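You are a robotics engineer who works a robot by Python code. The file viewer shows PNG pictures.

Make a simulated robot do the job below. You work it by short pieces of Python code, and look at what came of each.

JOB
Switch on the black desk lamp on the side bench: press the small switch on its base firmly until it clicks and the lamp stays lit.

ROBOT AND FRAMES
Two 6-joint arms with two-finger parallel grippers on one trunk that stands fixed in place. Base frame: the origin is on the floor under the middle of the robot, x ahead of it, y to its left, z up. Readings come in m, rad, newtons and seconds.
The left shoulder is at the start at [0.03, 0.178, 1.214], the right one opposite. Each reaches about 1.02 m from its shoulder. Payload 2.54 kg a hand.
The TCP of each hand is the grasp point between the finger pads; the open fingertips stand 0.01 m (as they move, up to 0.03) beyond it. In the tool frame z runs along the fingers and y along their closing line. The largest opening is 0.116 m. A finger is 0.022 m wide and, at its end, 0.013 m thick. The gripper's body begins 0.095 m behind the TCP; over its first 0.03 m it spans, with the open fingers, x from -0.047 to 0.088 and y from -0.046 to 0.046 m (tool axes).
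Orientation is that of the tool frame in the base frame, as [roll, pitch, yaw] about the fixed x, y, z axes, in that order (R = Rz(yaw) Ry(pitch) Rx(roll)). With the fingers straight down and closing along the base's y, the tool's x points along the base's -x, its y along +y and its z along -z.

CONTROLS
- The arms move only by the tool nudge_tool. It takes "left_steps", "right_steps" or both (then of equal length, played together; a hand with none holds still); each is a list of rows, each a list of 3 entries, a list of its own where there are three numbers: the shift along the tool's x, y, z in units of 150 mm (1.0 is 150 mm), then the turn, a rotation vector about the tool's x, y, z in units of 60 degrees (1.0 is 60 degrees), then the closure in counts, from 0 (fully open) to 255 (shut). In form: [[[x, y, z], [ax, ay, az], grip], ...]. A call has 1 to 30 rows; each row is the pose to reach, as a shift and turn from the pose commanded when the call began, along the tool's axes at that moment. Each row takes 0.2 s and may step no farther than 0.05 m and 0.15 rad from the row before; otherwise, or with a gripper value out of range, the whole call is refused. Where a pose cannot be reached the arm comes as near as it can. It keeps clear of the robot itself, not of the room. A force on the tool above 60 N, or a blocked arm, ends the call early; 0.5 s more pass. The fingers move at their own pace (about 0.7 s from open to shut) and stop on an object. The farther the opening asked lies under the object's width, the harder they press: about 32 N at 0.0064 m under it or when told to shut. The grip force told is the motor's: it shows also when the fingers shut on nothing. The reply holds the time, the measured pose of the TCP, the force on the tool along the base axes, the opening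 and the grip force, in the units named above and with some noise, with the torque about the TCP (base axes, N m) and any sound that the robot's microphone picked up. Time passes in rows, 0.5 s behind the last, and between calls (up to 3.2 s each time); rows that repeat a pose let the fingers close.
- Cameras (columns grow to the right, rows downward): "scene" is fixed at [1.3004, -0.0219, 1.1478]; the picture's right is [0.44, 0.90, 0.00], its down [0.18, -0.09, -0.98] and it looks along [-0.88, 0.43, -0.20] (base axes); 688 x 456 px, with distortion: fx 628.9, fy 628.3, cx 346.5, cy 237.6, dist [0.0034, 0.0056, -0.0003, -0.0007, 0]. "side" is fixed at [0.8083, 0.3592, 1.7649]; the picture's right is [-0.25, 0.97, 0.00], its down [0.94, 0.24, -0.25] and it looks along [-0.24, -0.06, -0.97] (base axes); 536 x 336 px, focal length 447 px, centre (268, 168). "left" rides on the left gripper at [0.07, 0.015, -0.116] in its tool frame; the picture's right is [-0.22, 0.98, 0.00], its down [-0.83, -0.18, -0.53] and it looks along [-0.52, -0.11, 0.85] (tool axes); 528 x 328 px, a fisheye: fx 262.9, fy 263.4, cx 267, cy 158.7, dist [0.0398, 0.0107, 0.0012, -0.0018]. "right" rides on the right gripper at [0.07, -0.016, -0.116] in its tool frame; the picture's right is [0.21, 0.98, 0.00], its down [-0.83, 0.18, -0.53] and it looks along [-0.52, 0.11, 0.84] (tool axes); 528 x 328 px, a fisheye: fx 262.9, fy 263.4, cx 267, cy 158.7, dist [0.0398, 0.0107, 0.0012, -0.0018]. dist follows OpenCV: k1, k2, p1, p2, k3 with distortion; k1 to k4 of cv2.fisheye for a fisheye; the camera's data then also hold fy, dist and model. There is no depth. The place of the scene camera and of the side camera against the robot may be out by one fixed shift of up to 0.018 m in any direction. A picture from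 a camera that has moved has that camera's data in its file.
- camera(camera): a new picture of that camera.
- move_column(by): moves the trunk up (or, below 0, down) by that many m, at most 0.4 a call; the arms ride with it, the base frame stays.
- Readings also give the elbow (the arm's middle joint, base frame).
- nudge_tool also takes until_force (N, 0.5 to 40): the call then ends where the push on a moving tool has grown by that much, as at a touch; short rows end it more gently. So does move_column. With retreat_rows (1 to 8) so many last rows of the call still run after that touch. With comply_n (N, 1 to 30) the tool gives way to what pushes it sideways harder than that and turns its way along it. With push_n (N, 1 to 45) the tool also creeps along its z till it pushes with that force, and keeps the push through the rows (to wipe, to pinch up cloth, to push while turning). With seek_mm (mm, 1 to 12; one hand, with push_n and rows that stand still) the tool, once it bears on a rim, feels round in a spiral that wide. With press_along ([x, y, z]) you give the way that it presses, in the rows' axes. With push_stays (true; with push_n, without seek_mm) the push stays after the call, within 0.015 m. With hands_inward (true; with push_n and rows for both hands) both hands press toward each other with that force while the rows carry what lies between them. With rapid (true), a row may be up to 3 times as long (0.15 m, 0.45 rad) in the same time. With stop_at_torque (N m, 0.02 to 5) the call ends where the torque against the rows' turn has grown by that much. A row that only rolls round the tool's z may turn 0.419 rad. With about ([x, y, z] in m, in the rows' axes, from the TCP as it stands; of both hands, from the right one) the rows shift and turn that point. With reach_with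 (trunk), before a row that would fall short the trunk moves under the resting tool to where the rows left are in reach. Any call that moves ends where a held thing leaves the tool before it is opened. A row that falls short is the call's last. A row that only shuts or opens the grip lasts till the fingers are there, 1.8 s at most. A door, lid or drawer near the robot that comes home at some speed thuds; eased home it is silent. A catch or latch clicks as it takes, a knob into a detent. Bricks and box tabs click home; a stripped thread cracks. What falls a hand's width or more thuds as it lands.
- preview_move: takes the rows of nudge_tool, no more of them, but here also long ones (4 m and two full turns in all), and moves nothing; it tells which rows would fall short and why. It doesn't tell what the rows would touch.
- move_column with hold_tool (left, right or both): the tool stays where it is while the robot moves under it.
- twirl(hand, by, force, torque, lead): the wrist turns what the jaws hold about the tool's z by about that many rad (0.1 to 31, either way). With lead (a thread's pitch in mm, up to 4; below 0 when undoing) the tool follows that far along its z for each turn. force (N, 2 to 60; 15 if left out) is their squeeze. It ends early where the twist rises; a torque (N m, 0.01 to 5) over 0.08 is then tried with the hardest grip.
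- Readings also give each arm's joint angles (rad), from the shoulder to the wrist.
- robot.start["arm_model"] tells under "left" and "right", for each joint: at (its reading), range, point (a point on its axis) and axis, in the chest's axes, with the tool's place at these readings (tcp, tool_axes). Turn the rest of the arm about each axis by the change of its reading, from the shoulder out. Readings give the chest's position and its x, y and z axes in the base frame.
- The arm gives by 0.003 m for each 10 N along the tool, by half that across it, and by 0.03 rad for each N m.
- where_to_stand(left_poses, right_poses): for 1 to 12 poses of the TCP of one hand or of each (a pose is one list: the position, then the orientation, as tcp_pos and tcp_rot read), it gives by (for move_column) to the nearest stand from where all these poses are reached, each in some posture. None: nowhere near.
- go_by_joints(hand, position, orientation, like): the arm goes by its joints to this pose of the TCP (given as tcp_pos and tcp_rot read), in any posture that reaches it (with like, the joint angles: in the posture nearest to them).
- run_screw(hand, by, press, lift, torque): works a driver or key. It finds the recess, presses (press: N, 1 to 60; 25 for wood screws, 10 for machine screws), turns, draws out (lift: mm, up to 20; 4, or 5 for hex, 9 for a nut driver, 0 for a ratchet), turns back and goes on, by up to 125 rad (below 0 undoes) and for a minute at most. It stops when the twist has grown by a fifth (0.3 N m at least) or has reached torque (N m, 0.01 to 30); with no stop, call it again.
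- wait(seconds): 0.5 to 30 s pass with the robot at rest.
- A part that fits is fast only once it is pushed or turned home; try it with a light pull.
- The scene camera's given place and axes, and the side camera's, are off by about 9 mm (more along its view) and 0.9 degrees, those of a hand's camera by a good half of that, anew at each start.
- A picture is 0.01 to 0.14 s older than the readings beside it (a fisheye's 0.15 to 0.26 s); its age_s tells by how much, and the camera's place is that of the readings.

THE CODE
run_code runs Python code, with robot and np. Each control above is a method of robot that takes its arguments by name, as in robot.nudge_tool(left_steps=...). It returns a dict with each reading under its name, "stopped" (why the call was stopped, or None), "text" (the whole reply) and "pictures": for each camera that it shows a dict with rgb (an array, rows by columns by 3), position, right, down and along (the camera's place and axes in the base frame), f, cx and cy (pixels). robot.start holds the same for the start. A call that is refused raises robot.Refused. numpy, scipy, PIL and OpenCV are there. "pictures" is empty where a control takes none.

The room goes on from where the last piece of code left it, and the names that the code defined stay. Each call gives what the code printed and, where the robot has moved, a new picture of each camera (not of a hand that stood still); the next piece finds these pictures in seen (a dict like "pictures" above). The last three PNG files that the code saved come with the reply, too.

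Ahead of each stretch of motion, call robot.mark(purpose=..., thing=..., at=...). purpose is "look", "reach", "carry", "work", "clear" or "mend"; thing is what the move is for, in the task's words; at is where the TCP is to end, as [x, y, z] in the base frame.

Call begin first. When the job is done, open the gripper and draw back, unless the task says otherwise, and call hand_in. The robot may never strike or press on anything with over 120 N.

Request:
begin()

```text
The code runs in /workdir/runs/start0.
time: 0.0
left_tcp_pos: [0.3628, 0.4053, 1.0866]
left_tcp_rot: [-3.139, -0.002, -3.141]
left_contact_force: [-0.9, -0.1, -0.5]
left_torque: [0.0, 0.02, 0.0]
left_width: 0.116
left_grasp_force: 0.3
left_joint angles: [0.602, 0.185, 0.0, 2.339, 0.0, 1.569, -0.602]
left_elbow: [0.0823, 0.2148, 1.5609]
right_tcp_pos: [0.5289, 0.0038, 1.1209]
right_tcp_rot: [-3.14, -0.002, 3.141]
right_contact_force: [-0.1, -0.1, -0.9]
right_torque: [-0.02, -0.01, -0.01]
right_width: 0.1158
right_grasp_force: 0.0
right_joint angles: [-0.349, 0.429, 0.0, 2.107, 0.0, 1.569, 0.351]
right_elbow: [0.1695, -0.128, 1.5359]
trunk travel left (down, up): [-0.261, 0.279]
chest position: [0.0026, 0.0017, 1.2108]
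chest axes: [[1.0, -0.0002, -0.0024], [0.0002, 1.0, -0.0011], [0.0024, 0.0011, 1.0]]
at 0 s; pictures: scene, right, left, side
```

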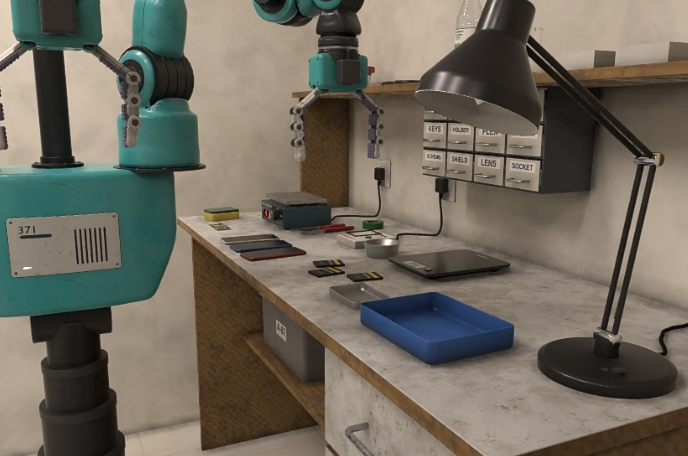

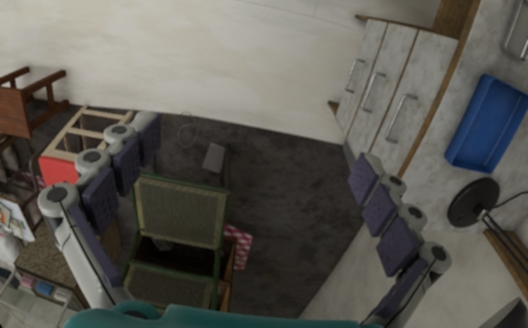

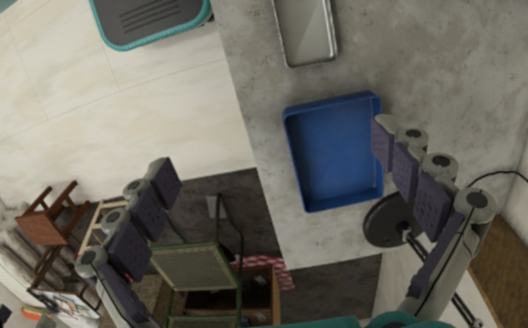

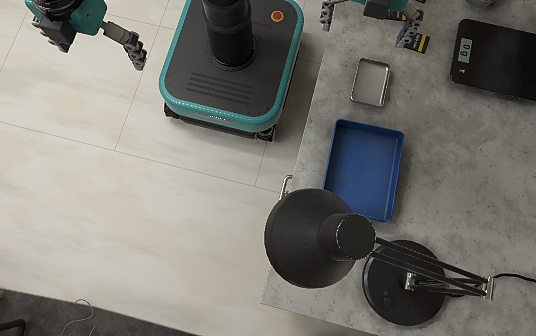

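```python
from PIL import Image
import cv2
P=robot.start['pictures']
for k,v in P.items():
    print(k,{a:b for a,b in v.items() if a!='rgb'})
def crop(p,box,s,name,gam=1.0):
    im=p['rgb'][box[1]:box[3],box[0]:box[2]]
    im=(255*(im/255.)**gam).astype(np.uint8)
    Image.fromarray(im).resize((im.shape[1]*s,im.shape[0]*s),Image.BICUBIC).save(name)
crop(P['scene'],(520,300,688,420),6,'a.png',0.6)
crop(P['side'],(350,225,470,336),8,'b.png',0.6)
crop(P['left'],(350,180,440,260),10,'c.png',0.6)
print(robot.start['arm_model'])
print(robot.start.keys())
```

```text
scene {'position': array([ 1.3004, -0.0219,  1.1478]), 'right': array([0.4367, 0.8996, 0.    ]), 'down': array([ 0.1792, -0.087 , -0.98  ]), 'along': array([-0.8816,  0.428 , -0.1992]), 'f': 628.9, 'cx': 346.5, 'cy': 237.6, 'fy': 628.3, 'dist': array([ 0.0034,  0.0056, -0.0003, -0.0007,  0.    ]), 'model': 'radial', 'age_s': 0.043}
right {'position': array([ 0.4586, -0.0118,  1.237 ]), 'right': array([-0.2155,  0.9765, -0.0013]), 'down': array([0.8261, 0.1831, 0.533 ]), 'along': array([ 0.5206,  0.1137, -0.8461]), 'f': 262.9, 'cx': 267.0, 'cy': 158.7, 'fy': 263.4, 'dist': array([ 0.0398,  0.0107,  0.0012, -0.0018]), 'model': 'fisheye', 'age_s': 0.185}
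left {'position': array([0.2909, 0.4208, 1.2041]), 'right': array([ 0.2159,  0.9764, -0.0017]), 'down': array([ 0.8265, -0.1818,  0.5328]), 'along': array([ 0.5199, -0.1165, -0.8462]), 'f': 262.9, 'cx': 267.0, 'cy': 158.7, 'fy': 263.4, 'dist': array([ 0.0398,  0.0107,  0.0012, -0.0018]), 'model': 'fisheye', 'age_s': 0.168}
side {'position': array([0.8083, 0.3592, 1.7649]), 'right': array([-0.2506,  0.9681,  0.    ]), 'down': array([ 0.9378,  0.2428, -0.2481]), 'along': array([-0.2402, -0.0622, -0.9687]), 'f': 446.8, 'cx': 268.0, 'cy': 168.0, 'age_s': 0.054}
{'left': {'at': [0.60196, 0.18553, 0.0, 2.33892, 0.0007, 1.56957, -0.60214], 'range': [[-2.25147, 2.25147], [-0.90757, 1.46608], [0.0, 0.0], [0.48869, 2.9147], [-2.86234, 2.86234], [-2.00713, 2.00713], [-3.00197, 3.00197]], 'point': [[0.0275, 0.177, -0.1622], [0.0271, 0.1768, 0.0016], [0.043, 0.1878, 0.1059], [0.08, 0.2134, 0.3493], [0.2741, 0.3465, 0.1231], [0.3565, 0.4031, 0.1234], [0.3568, 0.4032, 0.0584]], 'axis': [[-0.0024, -0.0011, 1.0], [0.0, 0.0, 0.0], [0.0, 0.0, 0.0], [0.0, 0.0, 0.0], [-0.8243, -0.5662, -0.0026], [-0.5662, 0.8243, -0.0011], [-0.0038, -0.0013, 1.0]], 'slides': [False, False, False, False, False, False, False], 'tcp': [0.3575, 0.4035, -0.1216], 'tool_axes': [[-1.0, 0.0002, -0.0038], [0.0002, 1.0, 0.0013], [0.0038, 0.0013, -1.0]]}, 'right': {'at': [-0.34976, 0.42865, 0.0, 2.10591, -0.00052, 1.5694, 0.34994], 'range': [[-2.25147, 2.25147], [-0.90757, 1.46608], [0.0, 0.0], [0.48869, 2.9147], [-2.86234, 2.86234], [-2.00713, 2.00713], [-3.00197, 3.00197]], 'point': [[0.0275, -0.1793, -0.1626], [0.0271, -0.1795, 0.0012], [0.0683, -0.1645, 0.0978], [0.1644, -0.1295, 0.3232], [0.4286, -0.0331, 0.1574], [0.5225, 0.0012, 0.1577], [0.5228, 0.0013, 0.0927]], 'axis': [[0.0024, 0.0011, -1.0], [0.0, 0.0, 0.0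], [0.0, 0.0, 0.0], [0.0, 0.0, 0.0], [0.9395, 0.3427, 0.0026], [-0.3427, 0.9395, -0.0002], [0.0039, 0.0012, -1.0]], 'slides': [False, False, False, False, False, False, False], 'tcp': [0.5235, 0.0015, -0.0873], 'tool_axes': [[-1.0, 0.0002, -0.0039], [0.0002, 1.0, 0.0012], [0.0039, 0.0012, -1.0]]}}
dict_keys(['stopped', 'text', 'time', 'left_tcp_pos', 'left_tcp_rot', 'left_contact_force', 'left_torque', 'left_width', 'left_grasp_force', 'left_joint angles', 'left_elbow', 'right_tcp_pos', 'right_tcp_rot', 'right_contact_force', 'right_torque', 'right_width', 'right_grasp_force', 'right_joint angles', 'right_elbow', 'trunk travel left (down, up)', 'chest position', 'chest axes', 'pictures', 'arm_model'])
at 0 s; pictures: a.png, b.png, c.png
```

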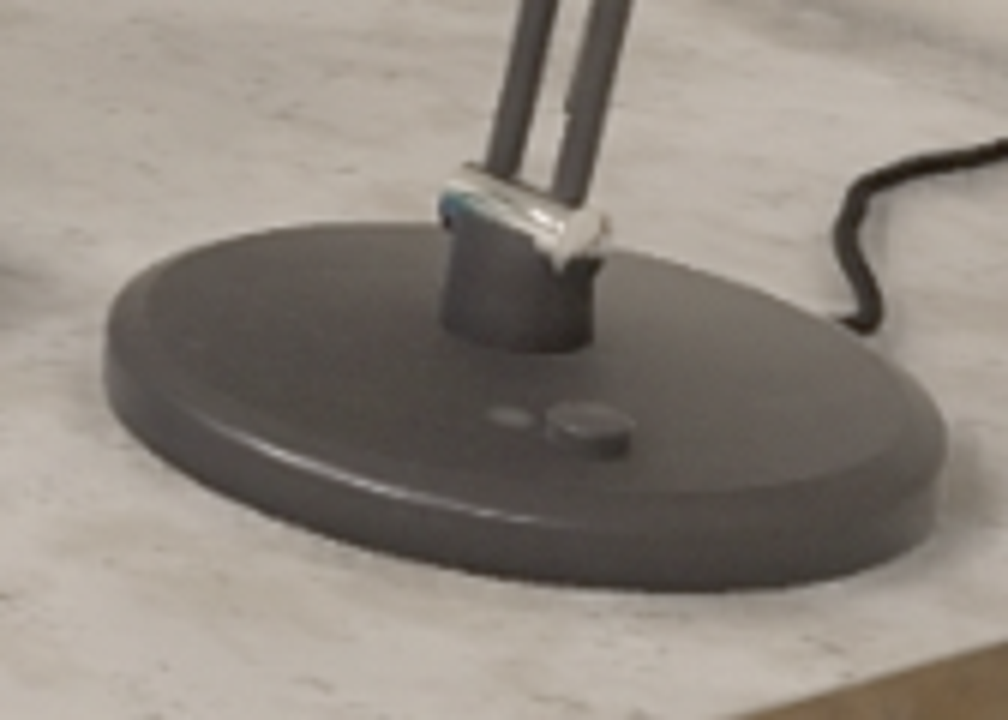

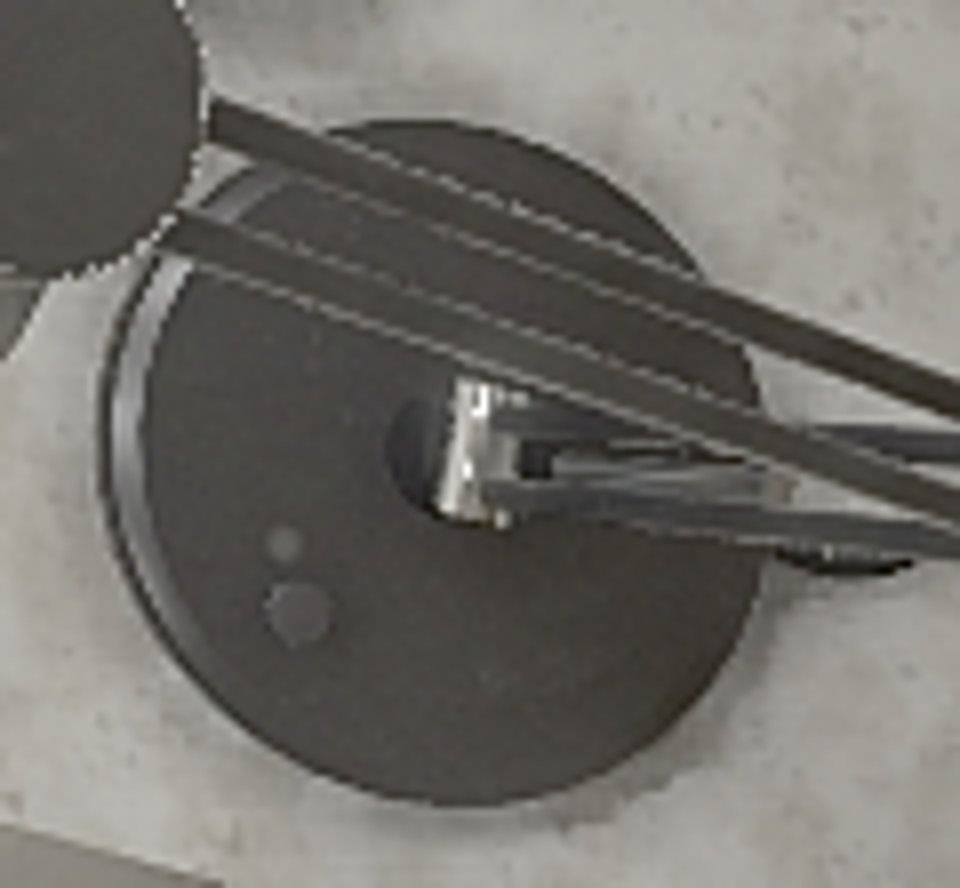

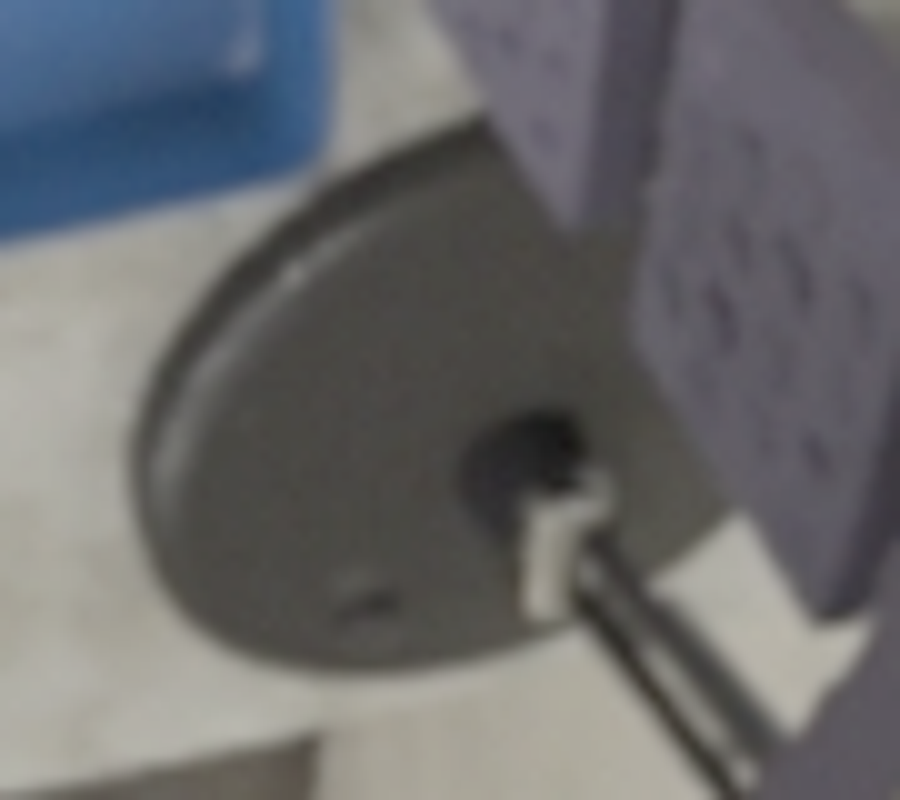

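```python
from scipy.spatial.transform import Rotation as Rot
def ray(p,u,v):
    K=np.array([[p['f'],0,p['cx']],[0,p.get('fy',p['f']),p['cy']],[0,0,1.]])
    pt=np.array([[[u,v]]],float)
    if p.get('model')=='fisheye': x,y=cv2.fisheye.undistortPoints(pt,K,np.array(p['dist']))[0,0]
    elif 'dist' in p: x,y=cv2.undistortPoints(pt,K,np.array(p['dist']))[0,0]
    else: x,y=(u-p['cx'])/p['f'],(v-p['cy'])/p['f']
    d=x*np.array(p['right'])+y*np.array(p['down'])+np.array(p['along'])
    return np.array(p['position']),d/np.linalg.norm(d)
def proj(p,X):
    X=np.atleast_2d(X)
    K=np.array([[p['f'],0,p['cx']],[0,p.get('fy',p['f']),p['cy']],[0,0,1.]])
    R=np.array([p['right'],p['down'],p['along']])
    c=(X-p['position'])@R.T
    if p.get('model')=='fisheye': return cv2.fisheye.projectPoints(c[None],np.zeros(3),np.zeros(3),K,np.array(p['dist']))[0].reshape(-1,2)
    return cv2.projectPoints(c,np.zeros(3),np.zeros(3),K,np.array(p.get('dist',np.zeros(5))))[0].reshape(-1,2)
def tri(obs):
    A=np.zeros((3,3));b=np.zeros(3);rs=[ray(*o) for o in obs]
    for o,d in rs:
        M=np.eye(3)-np.outer(d,d);A+=M;b+=M@o
    X=np.linalg.solve(A,b)
    return X.round(4),[round(float(np.linalg.norm(np.cross(X-o,d))),4) for o,d in rs]
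def onz(p,u,v,z):
    o,d=ray(p,u,v);return (o+d*(z-o[2])/d[2]).round(4)
S,D,L,Rr=P['scene'],P['side'],P['left'],P['right']
print('button',tri([(S,618,369.3),(D,386.9,301)]),tri([(S,618,369.3),(D,386.9,301),(L,386.7,241)]))
print('dot',tri([(S,604.7,369),(D,385,292.4)]))
print('pivot',tri([(S,607,335),(D,409,281)]))
print('elbow',tri([(S,650,160),(D,490,288)]))
print('cap',tri([(S,512,-3),(D,355,236)]))
print('tray',tri([(S,514,325),(D,391,221)]),tri([(S,361,305),(D,336,120)]))
crop(S,(390,0,688,260),4,'a.png',0.7)
crop(D,(240,160,536,336),4,'b.png',0.7)
crop(Rr,(420,130,528,260),7,'c.png',0.7)
```

```text
button (array([0.7854, 0.601 , 0.8307]), [0.0027, 0.0027]) (array([0.7895, 0.5948, 0.8371]), [0.0044, 0.0064, 0.005])
dot (array([0.7699, 0.5955, 0.8261]), [0.0029, 0.0029])
pivot (array([0.7383, 0.6304, 0.8553]), [0.0034, 0.0034])
elbow (array([0.7372, 0.6807, 1.0836]), [0.0043, 0.0043])
cap (array([0.7381, 0.4431, 1.2655]), [0.0037, 0.0037])
tray (array([0.6256, 0.5751, 0.842 ]), [0.0005, 0.0005]) (array([0.438 , 0.4196, 0.8408]), [0.0029, 0.0029])
at 0 s; pictures: a.png, b.png, c.png
```

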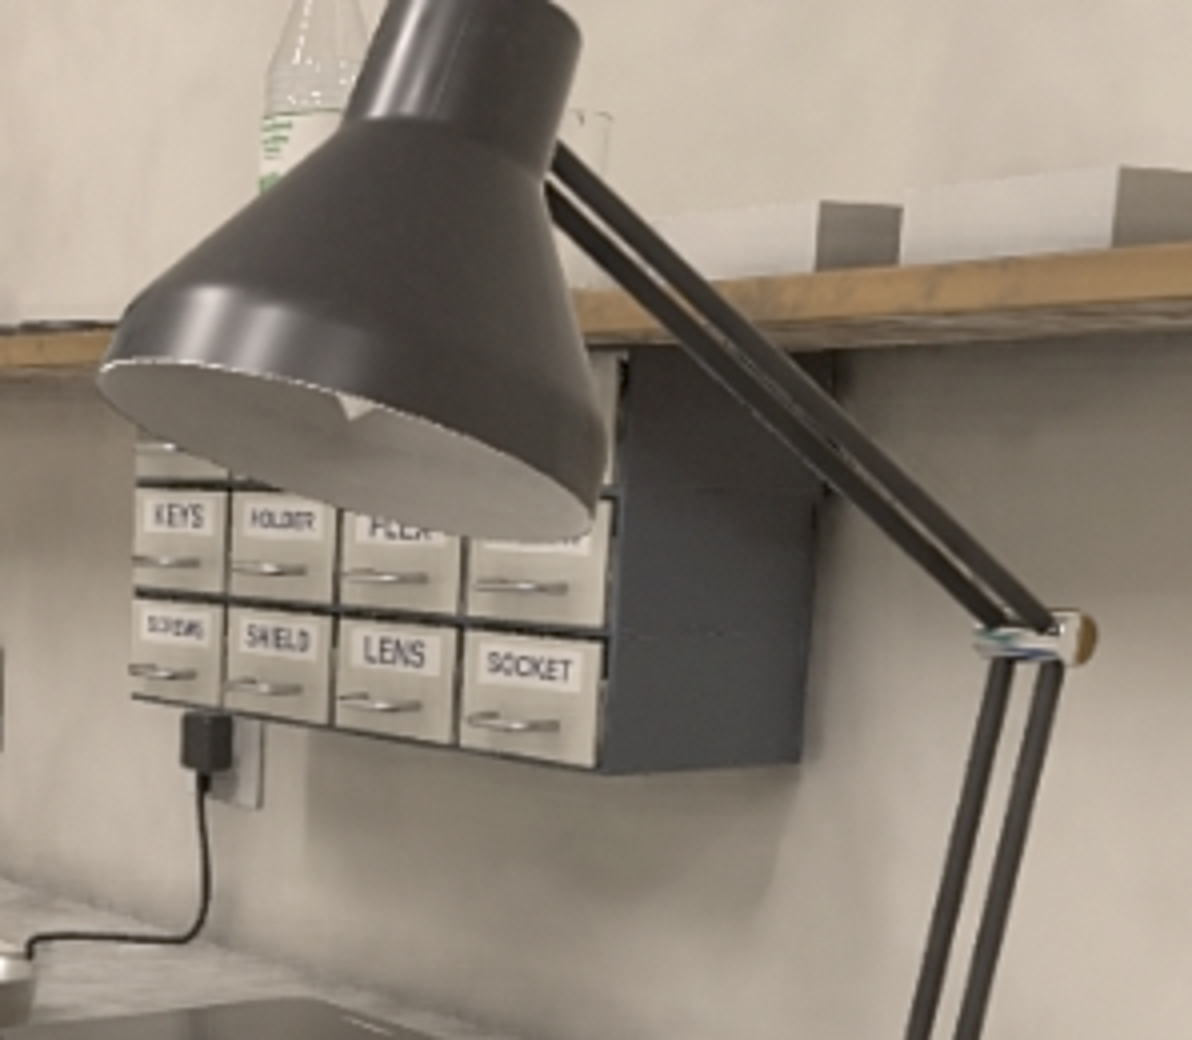

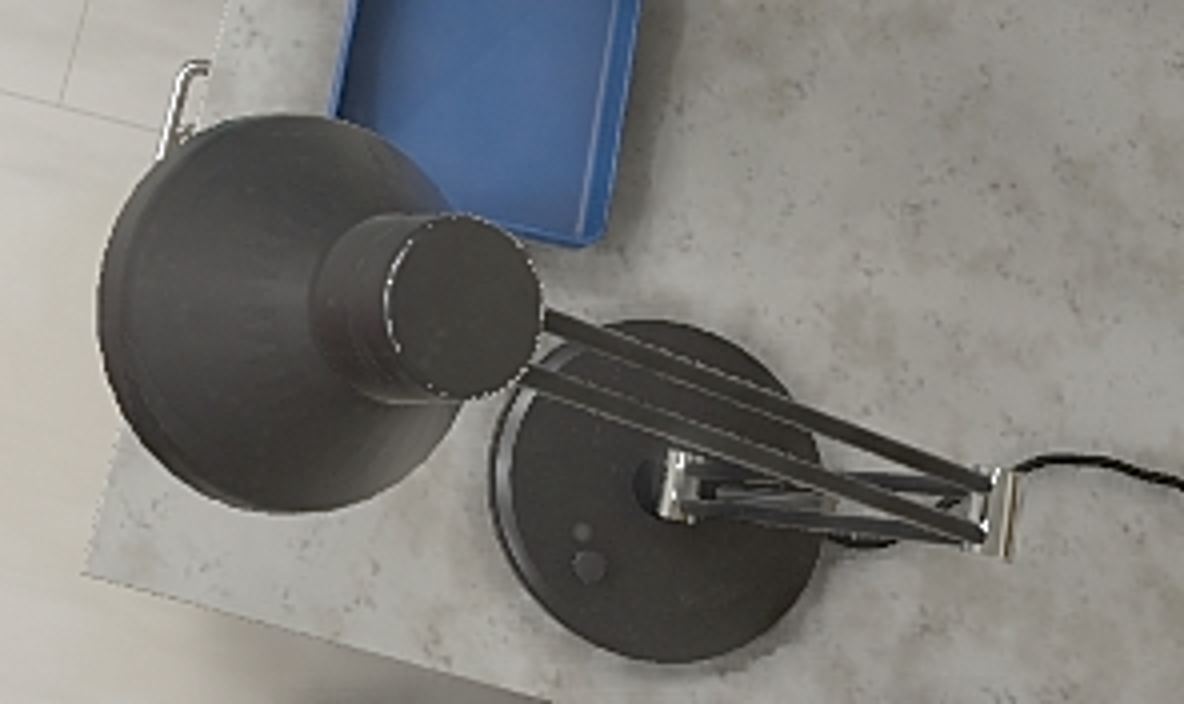

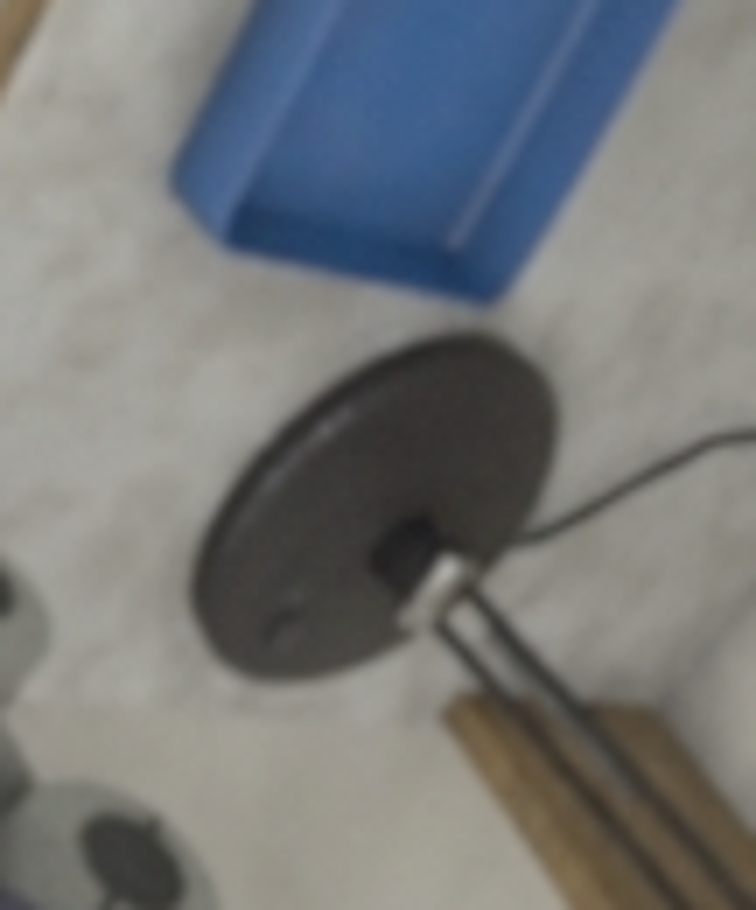

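```python
crop(S,(240,0,400,170),6,'a.png',0.7)
crop(S,(0,0,160,170),6,'b.png',0.7)
def Rt(az,tilt):
    return (Rot.from_euler('z',az,degrees=True)*Rot.from_euler('y',-tilt,degrees=True)*Rot.from_matrix(np.diag([-1.,1,-1])))
B=np.array([0.787,0.598,0.833])
print(tri([(S,618,369.3),(D,386.9,301),(L,386.7,241),(Rr,460.7,219.5)]))
for az in (30,40,50):
  for t in (25,30,35,40):
    R=Rt(az,t);p=B-R.apply([0.008,0,0.02])
    poses=[list(p+[0,0,dz])+list(R.as_euler('xyz')) for dz in (-0.012,0.05)]
    try: print(az,t,robot.where_to_stand(left_poses=poses)['text'])
    except Exception as e: print(az,t,e)
# shade rim in plane x=.738
for u,v in [(414,94),(539,130),(528,40)]:
    o,d=ray(S,u,v);print(o+d*(0.738-o[0])/d[0])
```

```text
(array([0.7882, 0.5951, 0.8342]), [0.0042, 0.0055, 0.0073, 0.0058])
30 25 by: None
30 30 by: None
30 35 by: -0.1
30 40 by: -0.1
40 25 by: None
40 30 by: None
40 35 by: -0.1
40 40 by: -0.1
50 25 by: None
50 30 by: None
50 35 by: -0.1
50 40 by: -0.1
[0.738      0.32777633 1.16367192]
[0.738      0.49693429 1.12509345]
[0.738      0.47332493 1.22314746]
at 0 s; pictures: scene, side, a.png, b.png
```

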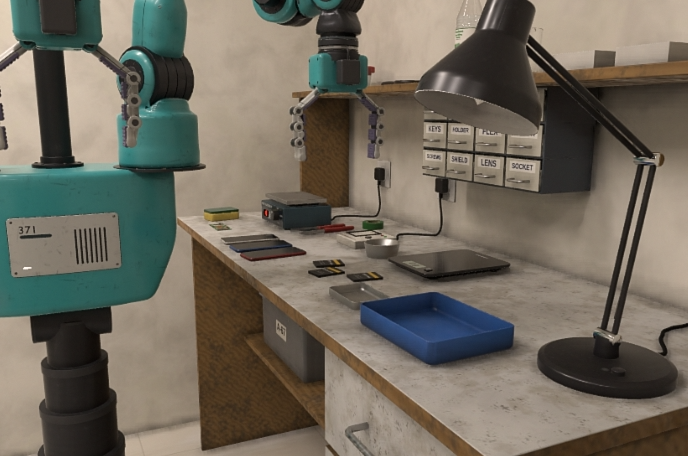

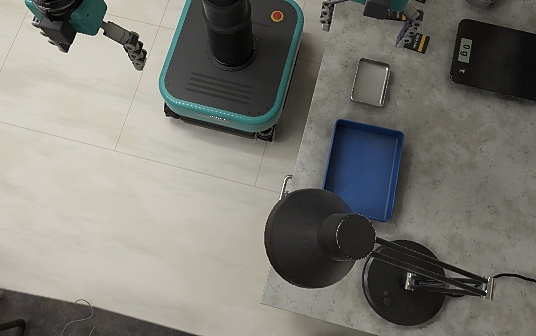

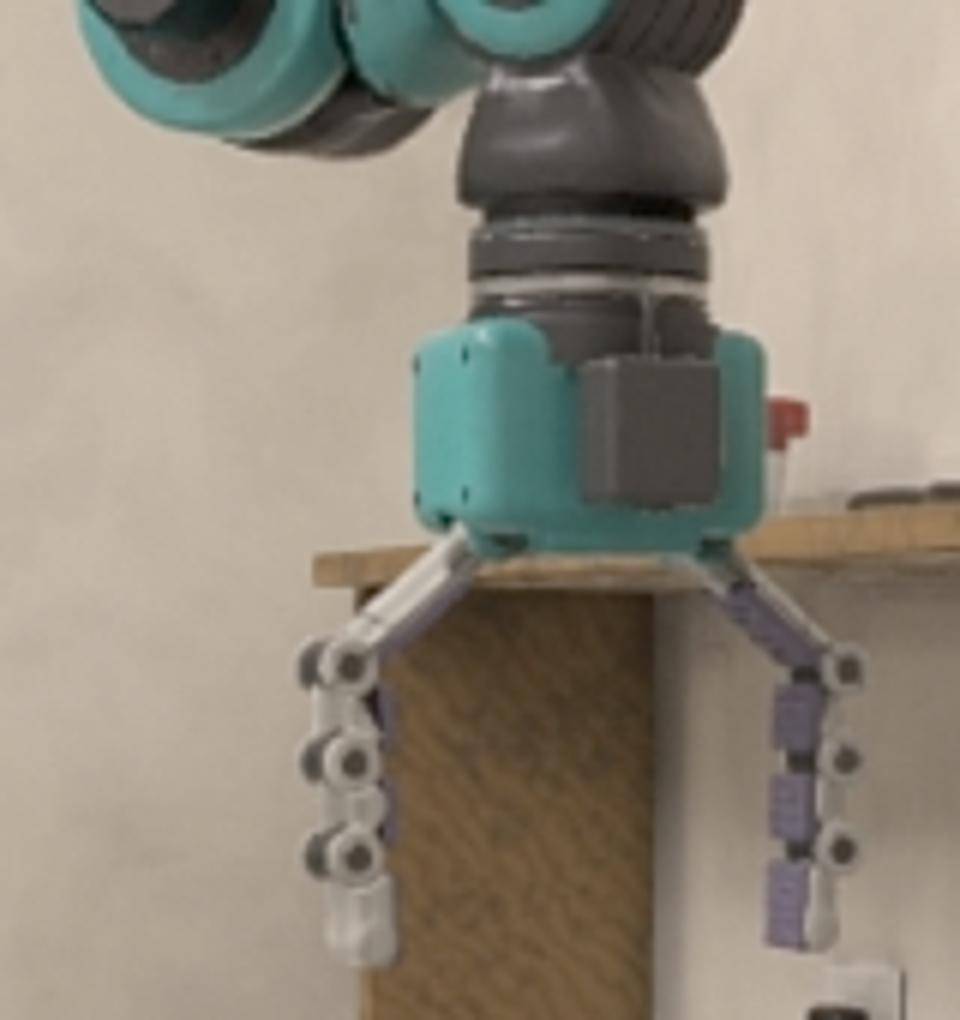

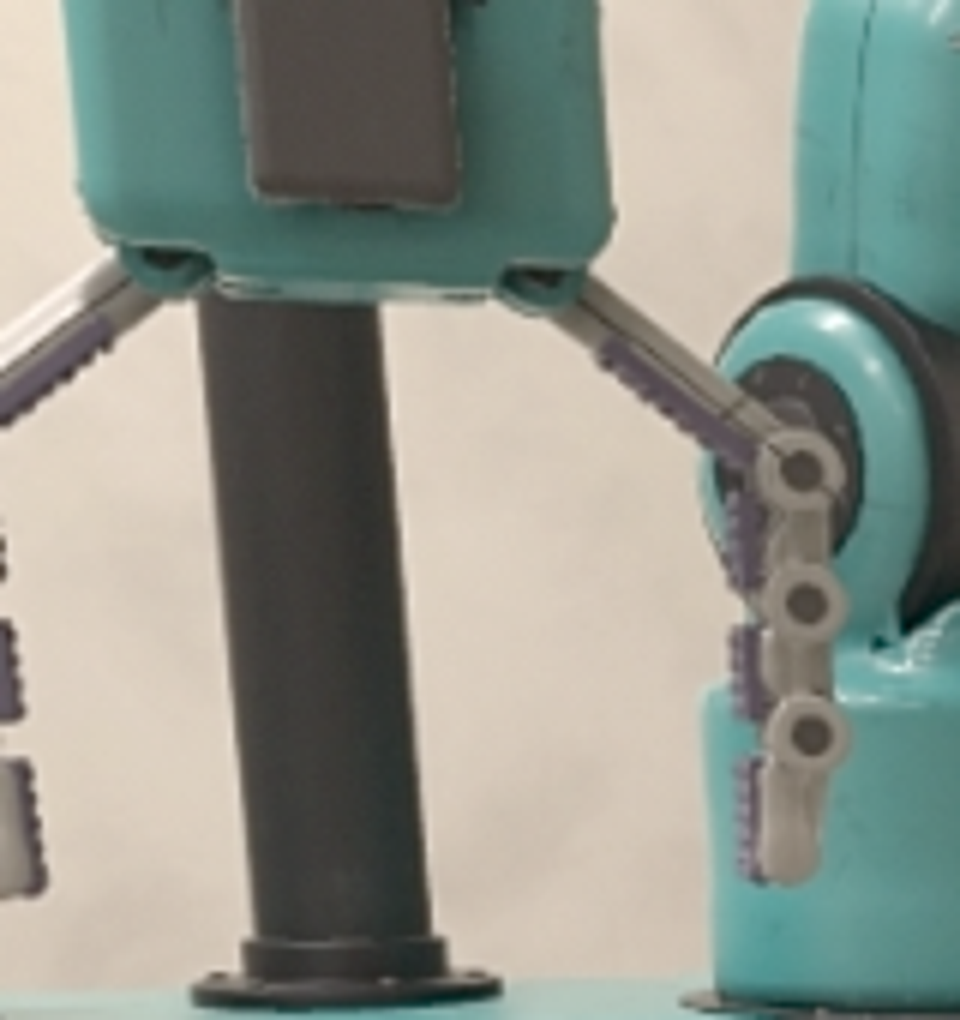

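```python
Rg=Rt(30,40)
tipo=np.array([0.008,0,0.022])
h=np.array([np.cos(np.radians(30)),np.sin(np.radians(30)),0])
pre=B-Rg.apply(tipo)-0.045*h+[0,0,0.04]
print(pre)
robot.mark(purpose='reach',thing='switch on the lamp base',at=[float(x) for x in pre])
r=robot.move_column(by=-0.1);print(r['text'])
def pose(r): return np.array(r['left_tcp_pos']),Rot.from_euler('xyz',r['left_tcp_rot'])
def rows(p0,R0,poses,g):
    return [[(R0.inv().apply(p-p0)/0.15).tolist(),((R0.inv()*R).as_rotvec()/np.radians(60)).tolist(),g] for p,R in poses]
p0,R0=pose(r)
N=14;rv=(R0.inv()*Rg).as_rotvec();ps=[]
for i in range(1,N+1):
    s=0.5-0.5*np.cos(np.pi*i/N)
    ps.append((p0+(pre-p0)*s,R0*Rot.from_rotvec(rv*s)))
th=np.linspace(0,2*np.pi,72)
rim=np.array([0.738,0.412,1.144])+0.075*(np.outer(np.cos(th),[1,0,0])+np.outer(np.sin(th),[0,0.975,-0.222]))
for p,R in ps:
    w=p+R.apply([0,0,-0.245]);print(p.round(3),w.round(3),np.linalg.norm(rim-w,axis=1).min().round(3),(p+R.apply([0.088,0,-0.095])).round(3))
st=rows(p0,R0,ps,255)
print(robot.preview_move(left_steps=st+rows(p0,R0,[(B-Rg.apply(tipo)+[0,0,dz],Rg) for dz in (0.02,-0.02)],255))['text'])
```

```text
[0.74108942 0.57149351 0.89499528]
time: 1.9
left_tcp_pos: [0.3622, 0.4051, 0.9872]
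left_tcp_rot: [-3.139, -0.002, -3.141]
left_contact_force: [-0.4, -0.1, -0.2]
left_torque: [0.0, 0.01, -0.03]
left_width: 0.116
left_grasp_force: 0.1
left_joint angles: [0.6, 0.187, 0.0, 2.337, 0.0, 1.571, -0.602]
left_elbow: [0.0835, 0.213, 1.461]
right_tcp_pos: [0.5286, 0.0035, 1.022]
right_tcp_rot: [-3.14, -0.002, 3.141]
right_contact_force: [0.7, -0.5, 0.0]
right_torque: [-0.02, 0.0, -0.03]
right_width: 0.1158
right_grasp_force: 0.1
right_joint angles: [-0.349, 0.429, 0.0, 2.105, -0.002, 1.571, 0.351]
right_elbow: [0.1691, -0.1307, 1.4352]
trunk travel left (down, up): [-0.161, 0.379]
chest position: [0.0026, 0.0015, 1.1118]
chest axes: [[1.0, 0.0, -0.0024], [0.0, 1.0, -0.0011], [0.0024, 0.0011, 1.0]]
[0.367 0.407 0.986] [0.365 0.407 1.231] 0.31 [0.278 0.407 1.08 ]
[0.381 0.413 0.983] [0.373 0.412 1.228] 0.301 [0.29  0.41  1.075]
[0.404 0.423 0.977] [0.386 0.418 1.221] 0.288 [0.309 0.417 1.065]
[0.434 0.436 0.97 ] [0.403 0.427 1.213] 0.269 [0.335 0.425 1.053]
[0.469 0.452 0.961] [0.424 0.437 1.201] 0.247 [0.366 0.434 1.037]
[0.509 0.47  0.951] [0.448 0.447 1.187] 0.222 [0.402 0.445 1.019]
[0.552 0.488 0.941] [0.474 0.457 1.171] 0.195 [0.441 0.456 1.   ]
[0.594 0.507 0.931] [0.501 0.466 1.154] 0.169 [0.481 0.467 0.981]
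[0.634 0.524 0.921] [0.527 0.474 1.136] 0.145 [0.52  0.478 0.962]
[0.67  0.54  0.912] [0.552 0.48  1.119] 0.125 [0.556 0.487 0.945]
[0.7   0.553 0.905] [0.574 0.486 1.104] 0.11 [0.587 0.496 0.931]
[0.722 0.563 0.9  ] [0.59  0.49  1.092] 0.102 [0.61  0.502 0.92 ]
[0.736 0.569 0.896] [0.601 0.492 1.085] 0.098 [0.625 0.506 0.913]
[0.741 0.571 0.895] [0.605 0.493 1.083] 0.097 [0.63  0.507 0.911]
every row is in reach
at 2 s; pictures: scene, right, left, side
```

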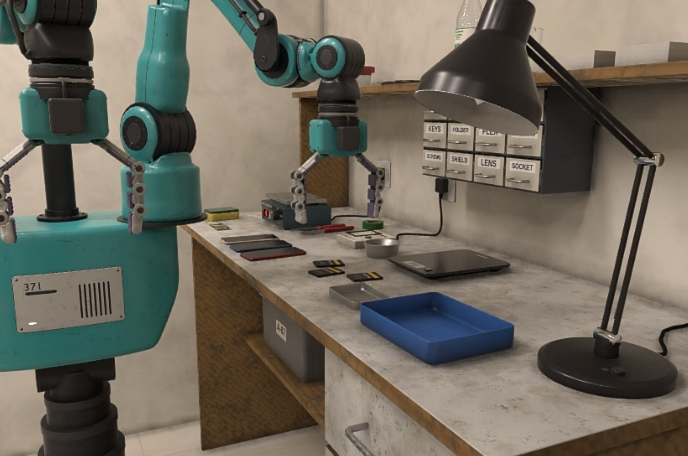

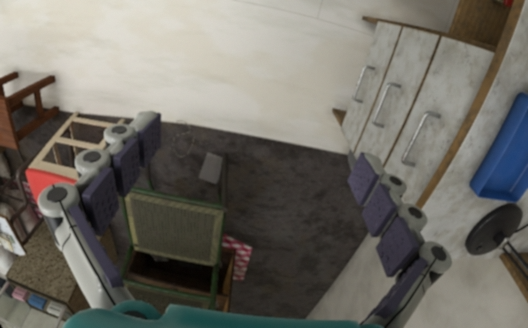

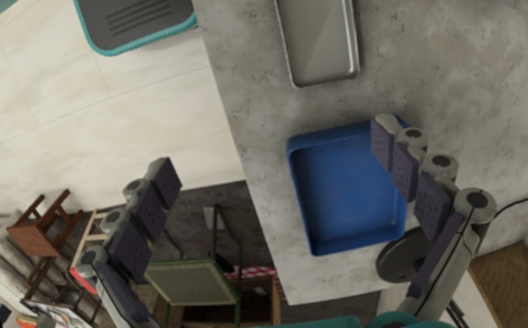

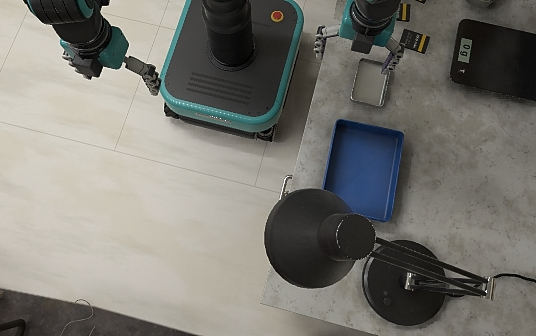

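```python
r=robot.nudge_tool(left_steps=st);print(r['text'])
```

```text
time: 6.0
left_tcp_pos: [0.7415, 0.5712, 0.8975]
left_tcp_rot: [3.139, 0.7, -2.619]
left_contact_force: [-0.5, 0.8, 0.4]
left_torque: [-0.02, 0.04, -0.01]
left_width: 0.0
left_grasp_force: 22.1
left_joint angles: [0.501, 1.021, 0.0, 2.271, -0.019, 0.867, 0.028]
left_elbow: [0.2928, 0.3252, 1.2977]
right_tcp_pos: [0.5286, 0.0035, 1.0215]
right_tcp_rot: [-3.14, -0.002, 3.141]
right_contact_force: [0.8, 0.7, -0.2]
right_torque: [0.01, 0.01, -0.01]
right_width: 0.1158
right_grasp_force: 0.1
right_joint angles: [-0.349, 0.426, 0.0, 2.107, -0.002, 1.569, 0.349]
right_elbow: [0.1682, -0.1296, 1.4358]
left joints allow a turn about the tool's z of: [2.967, -2.967]
trunk travel left (down, up): [-0.161, 0.379]
chest position: [0.0034, 0.0021, 1.1114]
chest axes: [[1.0, 0.0, -0.0034], [0.0, 1.0, -0.0016], [0.0034, 0.0016, 1.0]]
at 6 s; pictures: scene, left, side
```

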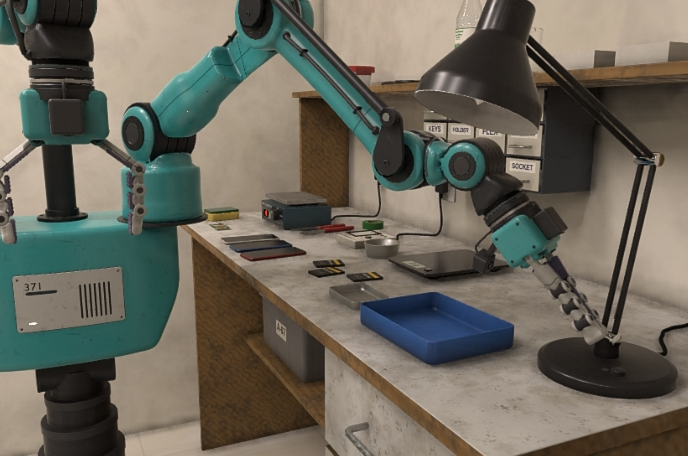

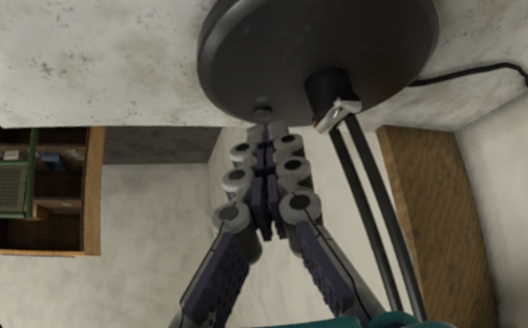

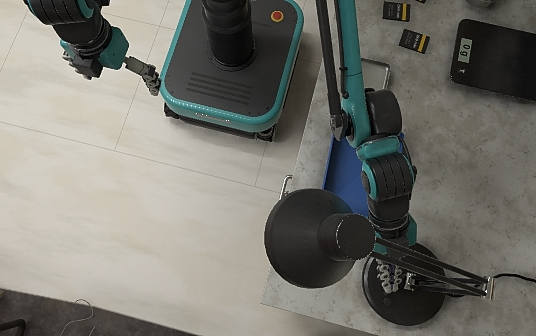

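```python
S1,D1,L1=seen['scene'],seen['side'],seen['left']
r1=r
crop(S1,(560,290,650,390),10,'a.png',0.7)
crop(D1,(365,260,425,320),15,'b.png',0.7)
crop(L1,(225,85,315,165),10,'c.png',0.6)
p1,R1=pose(r)
for o in ([0,0,0],[0.011,0,0.02],[0.011,0,0.03],[-0.011,0,0.02],[0.011,-0.013,0.02],[0.011,0.013,0.02]):
    X=p1+R1.apply(o);print(o,X.round(4),[proj(c,X).round(1) for c in (S1,D1,L1)])
print(proj(L1,B))
```

```text
[0, 0, 0] [0.7415 0.5712 0.8975] [array([[575. , 311.4]]), array([[385.6, 276.1]]), array([[268.6, 156.6]])]
[0.011, 0, 0.02] [0.7453 0.5735 0.8751] [array([[577.4, 328.8]]), array([[383.5, 278.6]]), array([[264.4, 121.7]])]
[0.011, 0, 0.03] [0.7509 0.5767 0.8675] [array([[582.2, 335.5]]), array([[383.6, 281.9]]), array([[264.6, 114.8]])]
[-0.011, 0, 0.02] [0.7599 0.5819 0.8893] [array([[592.1, 320.6]]), array([[388.3, 287.3]]), array([[272.4, 154.2]])]
[0.011, -0.013, 0.02] [0.7519 0.5622 0.8751] [array([[574.7, 331.8]]), array([[377.1, 280.4]]), array([[242.2, 126.3]])]
[0.011, 0.013, 0.02] [0.7388 0.5847 0.8751] [array([[580., 326.]]), array([[389.8, 276.7]]), array([[287. , 117.2]])]
[[268.46583168  99.97444141]]
at 6 s; pictures: a.png, b.png, c.png
```

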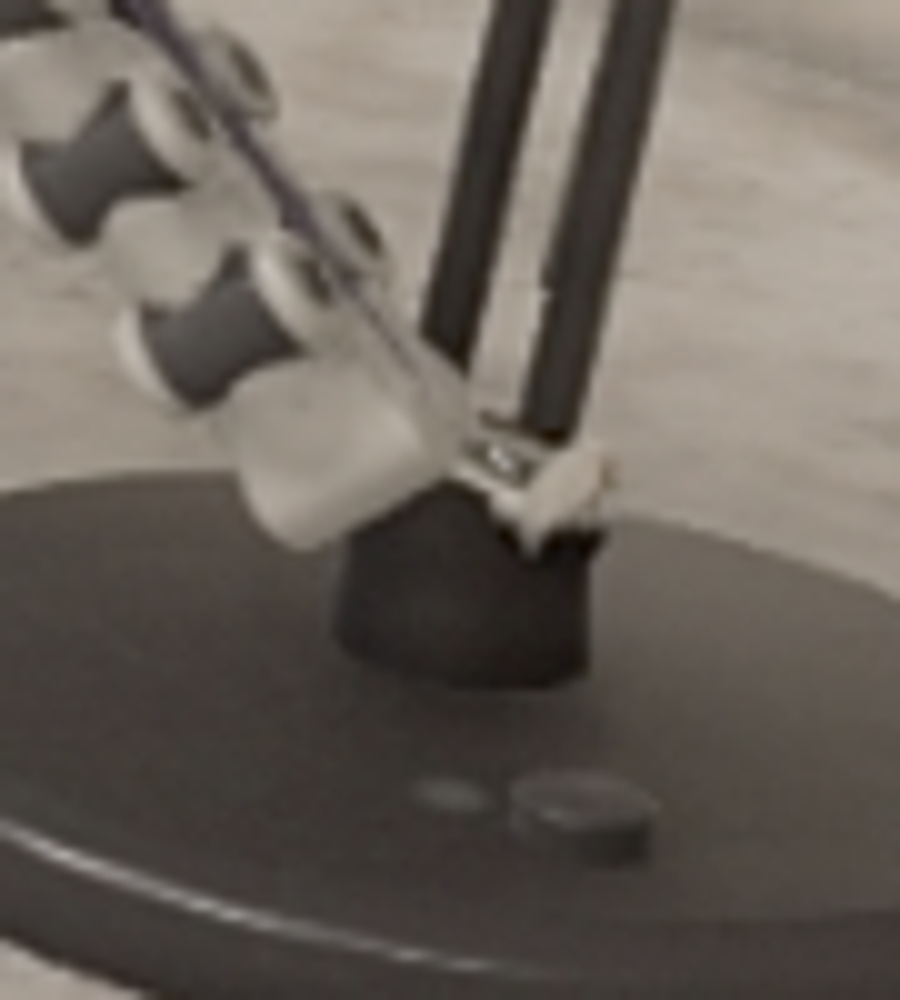

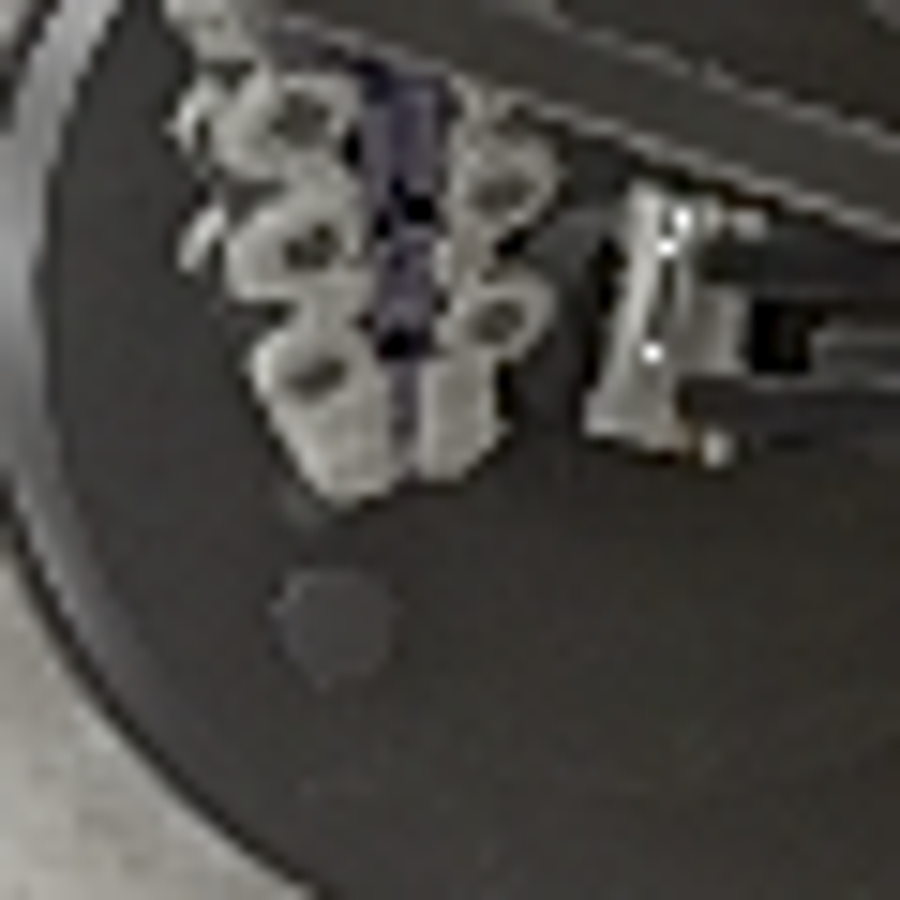

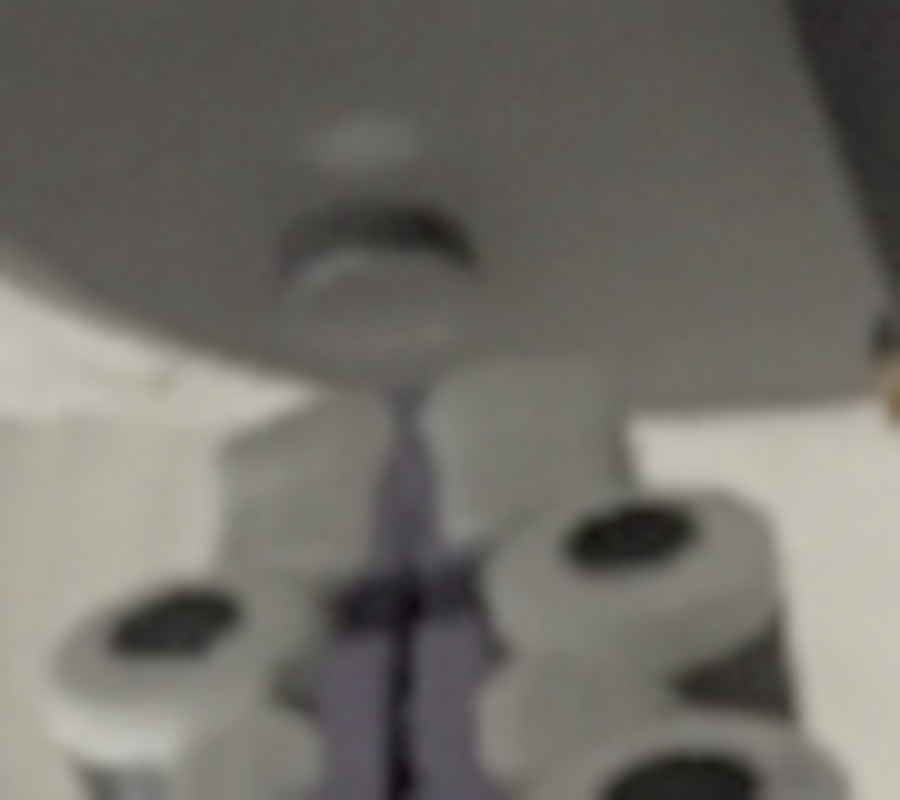

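```python
from scipy.optimize import least_squares
def adj(c,e):
    M=np.array([c['right'],c['down'],c['along']]).T
    M2=M@Rot.from_rotvec(e[3:]).as_matrix()
    d={k:v for k,v in c.items()};d['position']=c['position']+M@e[:3]
    d['right'],d['down'],d['along']=M2.T;return d
pins={'S':[(590.7,317.1),(595.5,312.5),(578.3,301.3),(584.8,296.1)],'D':[(385.4,284.5),(397.5,280.8),(385.2,276.0),(397.5,272.2)],'L':[(242,146.9),(287.5,138),(235.5,175),(292,164)]}
def res(x):
    s,d,l,l0=adj(S1,x[:6]),adj(D1,x[6:12]),adj(L1,x[12:18]),adj(L,x[12:18])
    b,dot=x[18:21],x[21:24];w,y1,z1,y2,z2=x[24:29];t1,t2=x[29:32],x[32:35]
    o=[x[0:3]/.011,x[3:6]/.012,x[6:9]/.011,x[9:12]/.012,x[12:15]/.003,x[15:18]/.006,[(w-.011)/.001]]
    def pp(sx): return p1+R1.apply([[sx*w,-y1,z1],[sx*w,y1,z1],[sx*w,-y2,z2],[sx*w,y2,z2]])
    o+= [((proj(s,pp(-1))-pins['S'])/.5).ravel(),((proj(d,pp(-1))-pins['D'])/.5).ravel(),((proj(l,pp(1))-pins['L'])/.8).ravel()]
    for c,X,uv,sg in [(s,b,(618,369.3),.5),(d,b,(386.9,301.1),.5),(l,b,(262.1,114.5),.7),(l0,b,(386.7,241),1),(s,dot,(604.7,369),.5),(d,dot,(385,292.4),.5),(l,dot,(260.9,98.9),.7),
        (s,t1,(514,325),3),(d,t1,(391,221),2),(s,t2,(361,305),2),(d,t2,(337,121),2),(l0,t2,(285,109),2)]:
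        o.append((proj(c,X)[0]-uv)/sg)
    return np.concatenate(o)
x0=np.r_[np.zeros(18),B,0.77,0.595,0.826,.011,.011,0,.013,-.02,0.6256,0.5751,0.842,0.438,0.4196,0.8408]
f=least_squares(res,x0,x_scale=0.01);x=f.x
sd=np.sqrt(np.diag(np.linalg.inv(f.jac.T@f.jac)))
np.set_printoptions(suppress=True,precision=4)
print(f.cost,x[:18].reshape(3,6),x[18:24],sd[18:24],x[24:29],sd[24:29]);print(f.fun.round(1))
s,d,l=adj(S1,x[:6]),adj(D1,x[6:12]),adj(L1,x[12:18])
for z in (0.016,0.018,0.02,0.022):
  for xx in (0.01,-0.01):
    X=p1+R1.apply([[xx,0,z],[xx,-0.007,z]]);print(xx,z,[proj(c,X).round(1).tolist() for c in (s,d,l)])
```

```text
7.516953986853984 [[-0.0006 -0.0048  0.0111  0.0011 -0.0099 -0.0115]
 [-0.0051 -0.0032 -0.0059  0.0028 -0.0011  0.0058]
 [-0.0004 -0.0029 -0.0026 -0.0004 -0.0007  0.0013]] [0.7828 0.5888 0.8453 0.7678 0.5833 0.841 ] [0.0023 0.0014 0.0032 0.0022 0.0014 0.0033] [ 0.0123  0.0118 -0.0005  0.0125 -0.0243] [0.0005 0.0003 0.0037 0.0004 0.0035]
[-0.1 -0.4  1.   0.1 -0.8 -1.  -0.5 -0.3 -0.5  0.2 -0.1  0.5 -0.1 -1.
 -0.9 -0.1 -0.1  0.2  1.3 -0.1  0.7  0.  -0.   1.  -0.5 -1.2  0.3  0.3
 -0.5 -0.1 -0.2 -0.6  0.2  0.3  0.2 -0.3  0.1 -0.3  0.2  0.2 -0.5  0.4
  0.4  0.1 -0.1  0.  -0.1 -0.1 -0.2  0.2  0.4 -0.  -0.4  0.   0.7 -0.1
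 -0.4  0.6  0.  -0.3 -0.4 -0.   0.4  0.5 -0.7 -0.1  0.4]
0.01 0.016 [[[585.9, 334.6], [584.4, 336.2]], [[386.7, 279.2], [383.3, 280.2]], [[265.5, 131.9], [253.5, 134.3]]]
-0.01 0.016 [[[599.7, 327.3], [598.3, 328.8]], [[391.1, 287.1], [387.7, 288.2]], [[272.9, 161.1], [261.5, 163.2]]]
0.01 0.018 [[[586.9, 336.0], [585.4, 337.6]], [[386.7, 279.9], [383.3, 280.9]], [[265.6, 130.3], [253.6, 132.7]]]
-0.01 0.018 [[[600.6, 328.7], [599.2, 330.2]], [[391.2, 287.8], [387.7, 288.8]], [[272.8, 159.3], [261.6, 161.4]]]
0.01 0.02 [[[587.8, 337.4], [586.4, 339.0]], [[386.8, 280.6], [383.4, 281.6]], [[265.6, 128.8], [253.8, 131.2]]]
-0.01 0.02 [[[601.6, 330.1], [600.2, 331.7]], [[391.2, 288.5], [387.7, 289.5]], [[272.8, 157.6], [261.7, 159.6]]]
0.01 0.022 [[[588.8, 338.8], [587.3, 340.4]], [[386.8, 281.2], [383.4, 282.2]], [[265.6, 127.3], [254.0, 129.6]]]
-0.01 0.022 [[[602.6, 331.5], [601.2, 333.1]], [[391.2, 289.1], [387.7, 290.2]], [[272.7, 155.8], [261.7, 157.9]]]
at 6 s; pictures: none, as the robot has not moved
```

```python
xb=x.copy();Bf=x[18:21].copy();tipo=np.array([0.0097,0,0.0272])
goal=Bf-R1.apply(tipo)+[0,0,0.007]
robot.mark(purpose='reach',thing='switch on the lamp base',at=[float(v) for v in goal])
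dl=goal-p1;print(dl)
ps=[(p1+dl*np.array([a,a,b]),R1) for a,b in [(0.25,0.12),(0.65,0.4),(0.93,0.75),(1,1)]]
r=robot.nudge_tool(left_steps=rows(p1,R1,ps,255));print(r['text'])
def look():
    c={k:robot.camera(camera=k)['pictures'][k] for k in ('scene','side','left')}
    crop(c['scene'],(570,310,660,400),10,'a.png',0.7)
    crop(c['side'],(360,265,420,325),15,'b.png',0.7)
    crop(c['left'],(220,80,310,160),10,'c.png',0.6)
    return c
c=look()
print(proj(adj(c['left'],xb[12:18]),Bf))
```

```text
[ 0.0325  0.0125 -0.0182]
time: 7.2
left_tcp_pos: [0.7727, 0.5831, 0.8793]
left_tcp_rot: [3.139, 0.7, -2.619]
left_contact_force: [0.0, -0.2, -0.3]
left_torque: [0.0, 0.01, -0.01]
left_width: 0.0
left_grasp_force: 22.3
left_joint angles: [0.494, 1.136, 0.0, 2.197, -0.024, 0.867, 0.035]
left_elbow: [0.3127, 0.3311, 1.2624]
right_tcp_pos: [0.5287, 0.0036, 1.0215]
right_tcp_rot: [-3.14, -0.002, 3.141]
right_contact_force: [-0.6, -0.2, 0.1]
right_torque: [-0.03, 0.0, 0.02]
right_width: 0.1158
right_grasp_force: 0.1
right_joint angles: [-0.349, 0.424, 0.0, 2.107, -0.002, 1.569, 0.349]
right_elbow: [0.1682, -0.1296, 1.4358]
left joints allow a turn about the tool's z of: [2.967, -2.967]
trunk travel left (down, up): [-0.161, 0.379]
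chest position: [0.0037, 0.0023, 1.1113]
chest axes: [[1.0, 0.0, -0.0036], [0.0, 1.0, -0.0017], [0.0036, 0.0017, 1.0]]
[[261.838  114.3068]]
at 7 s; pictures: scene, left, side, a.png, b.png, c.png
```

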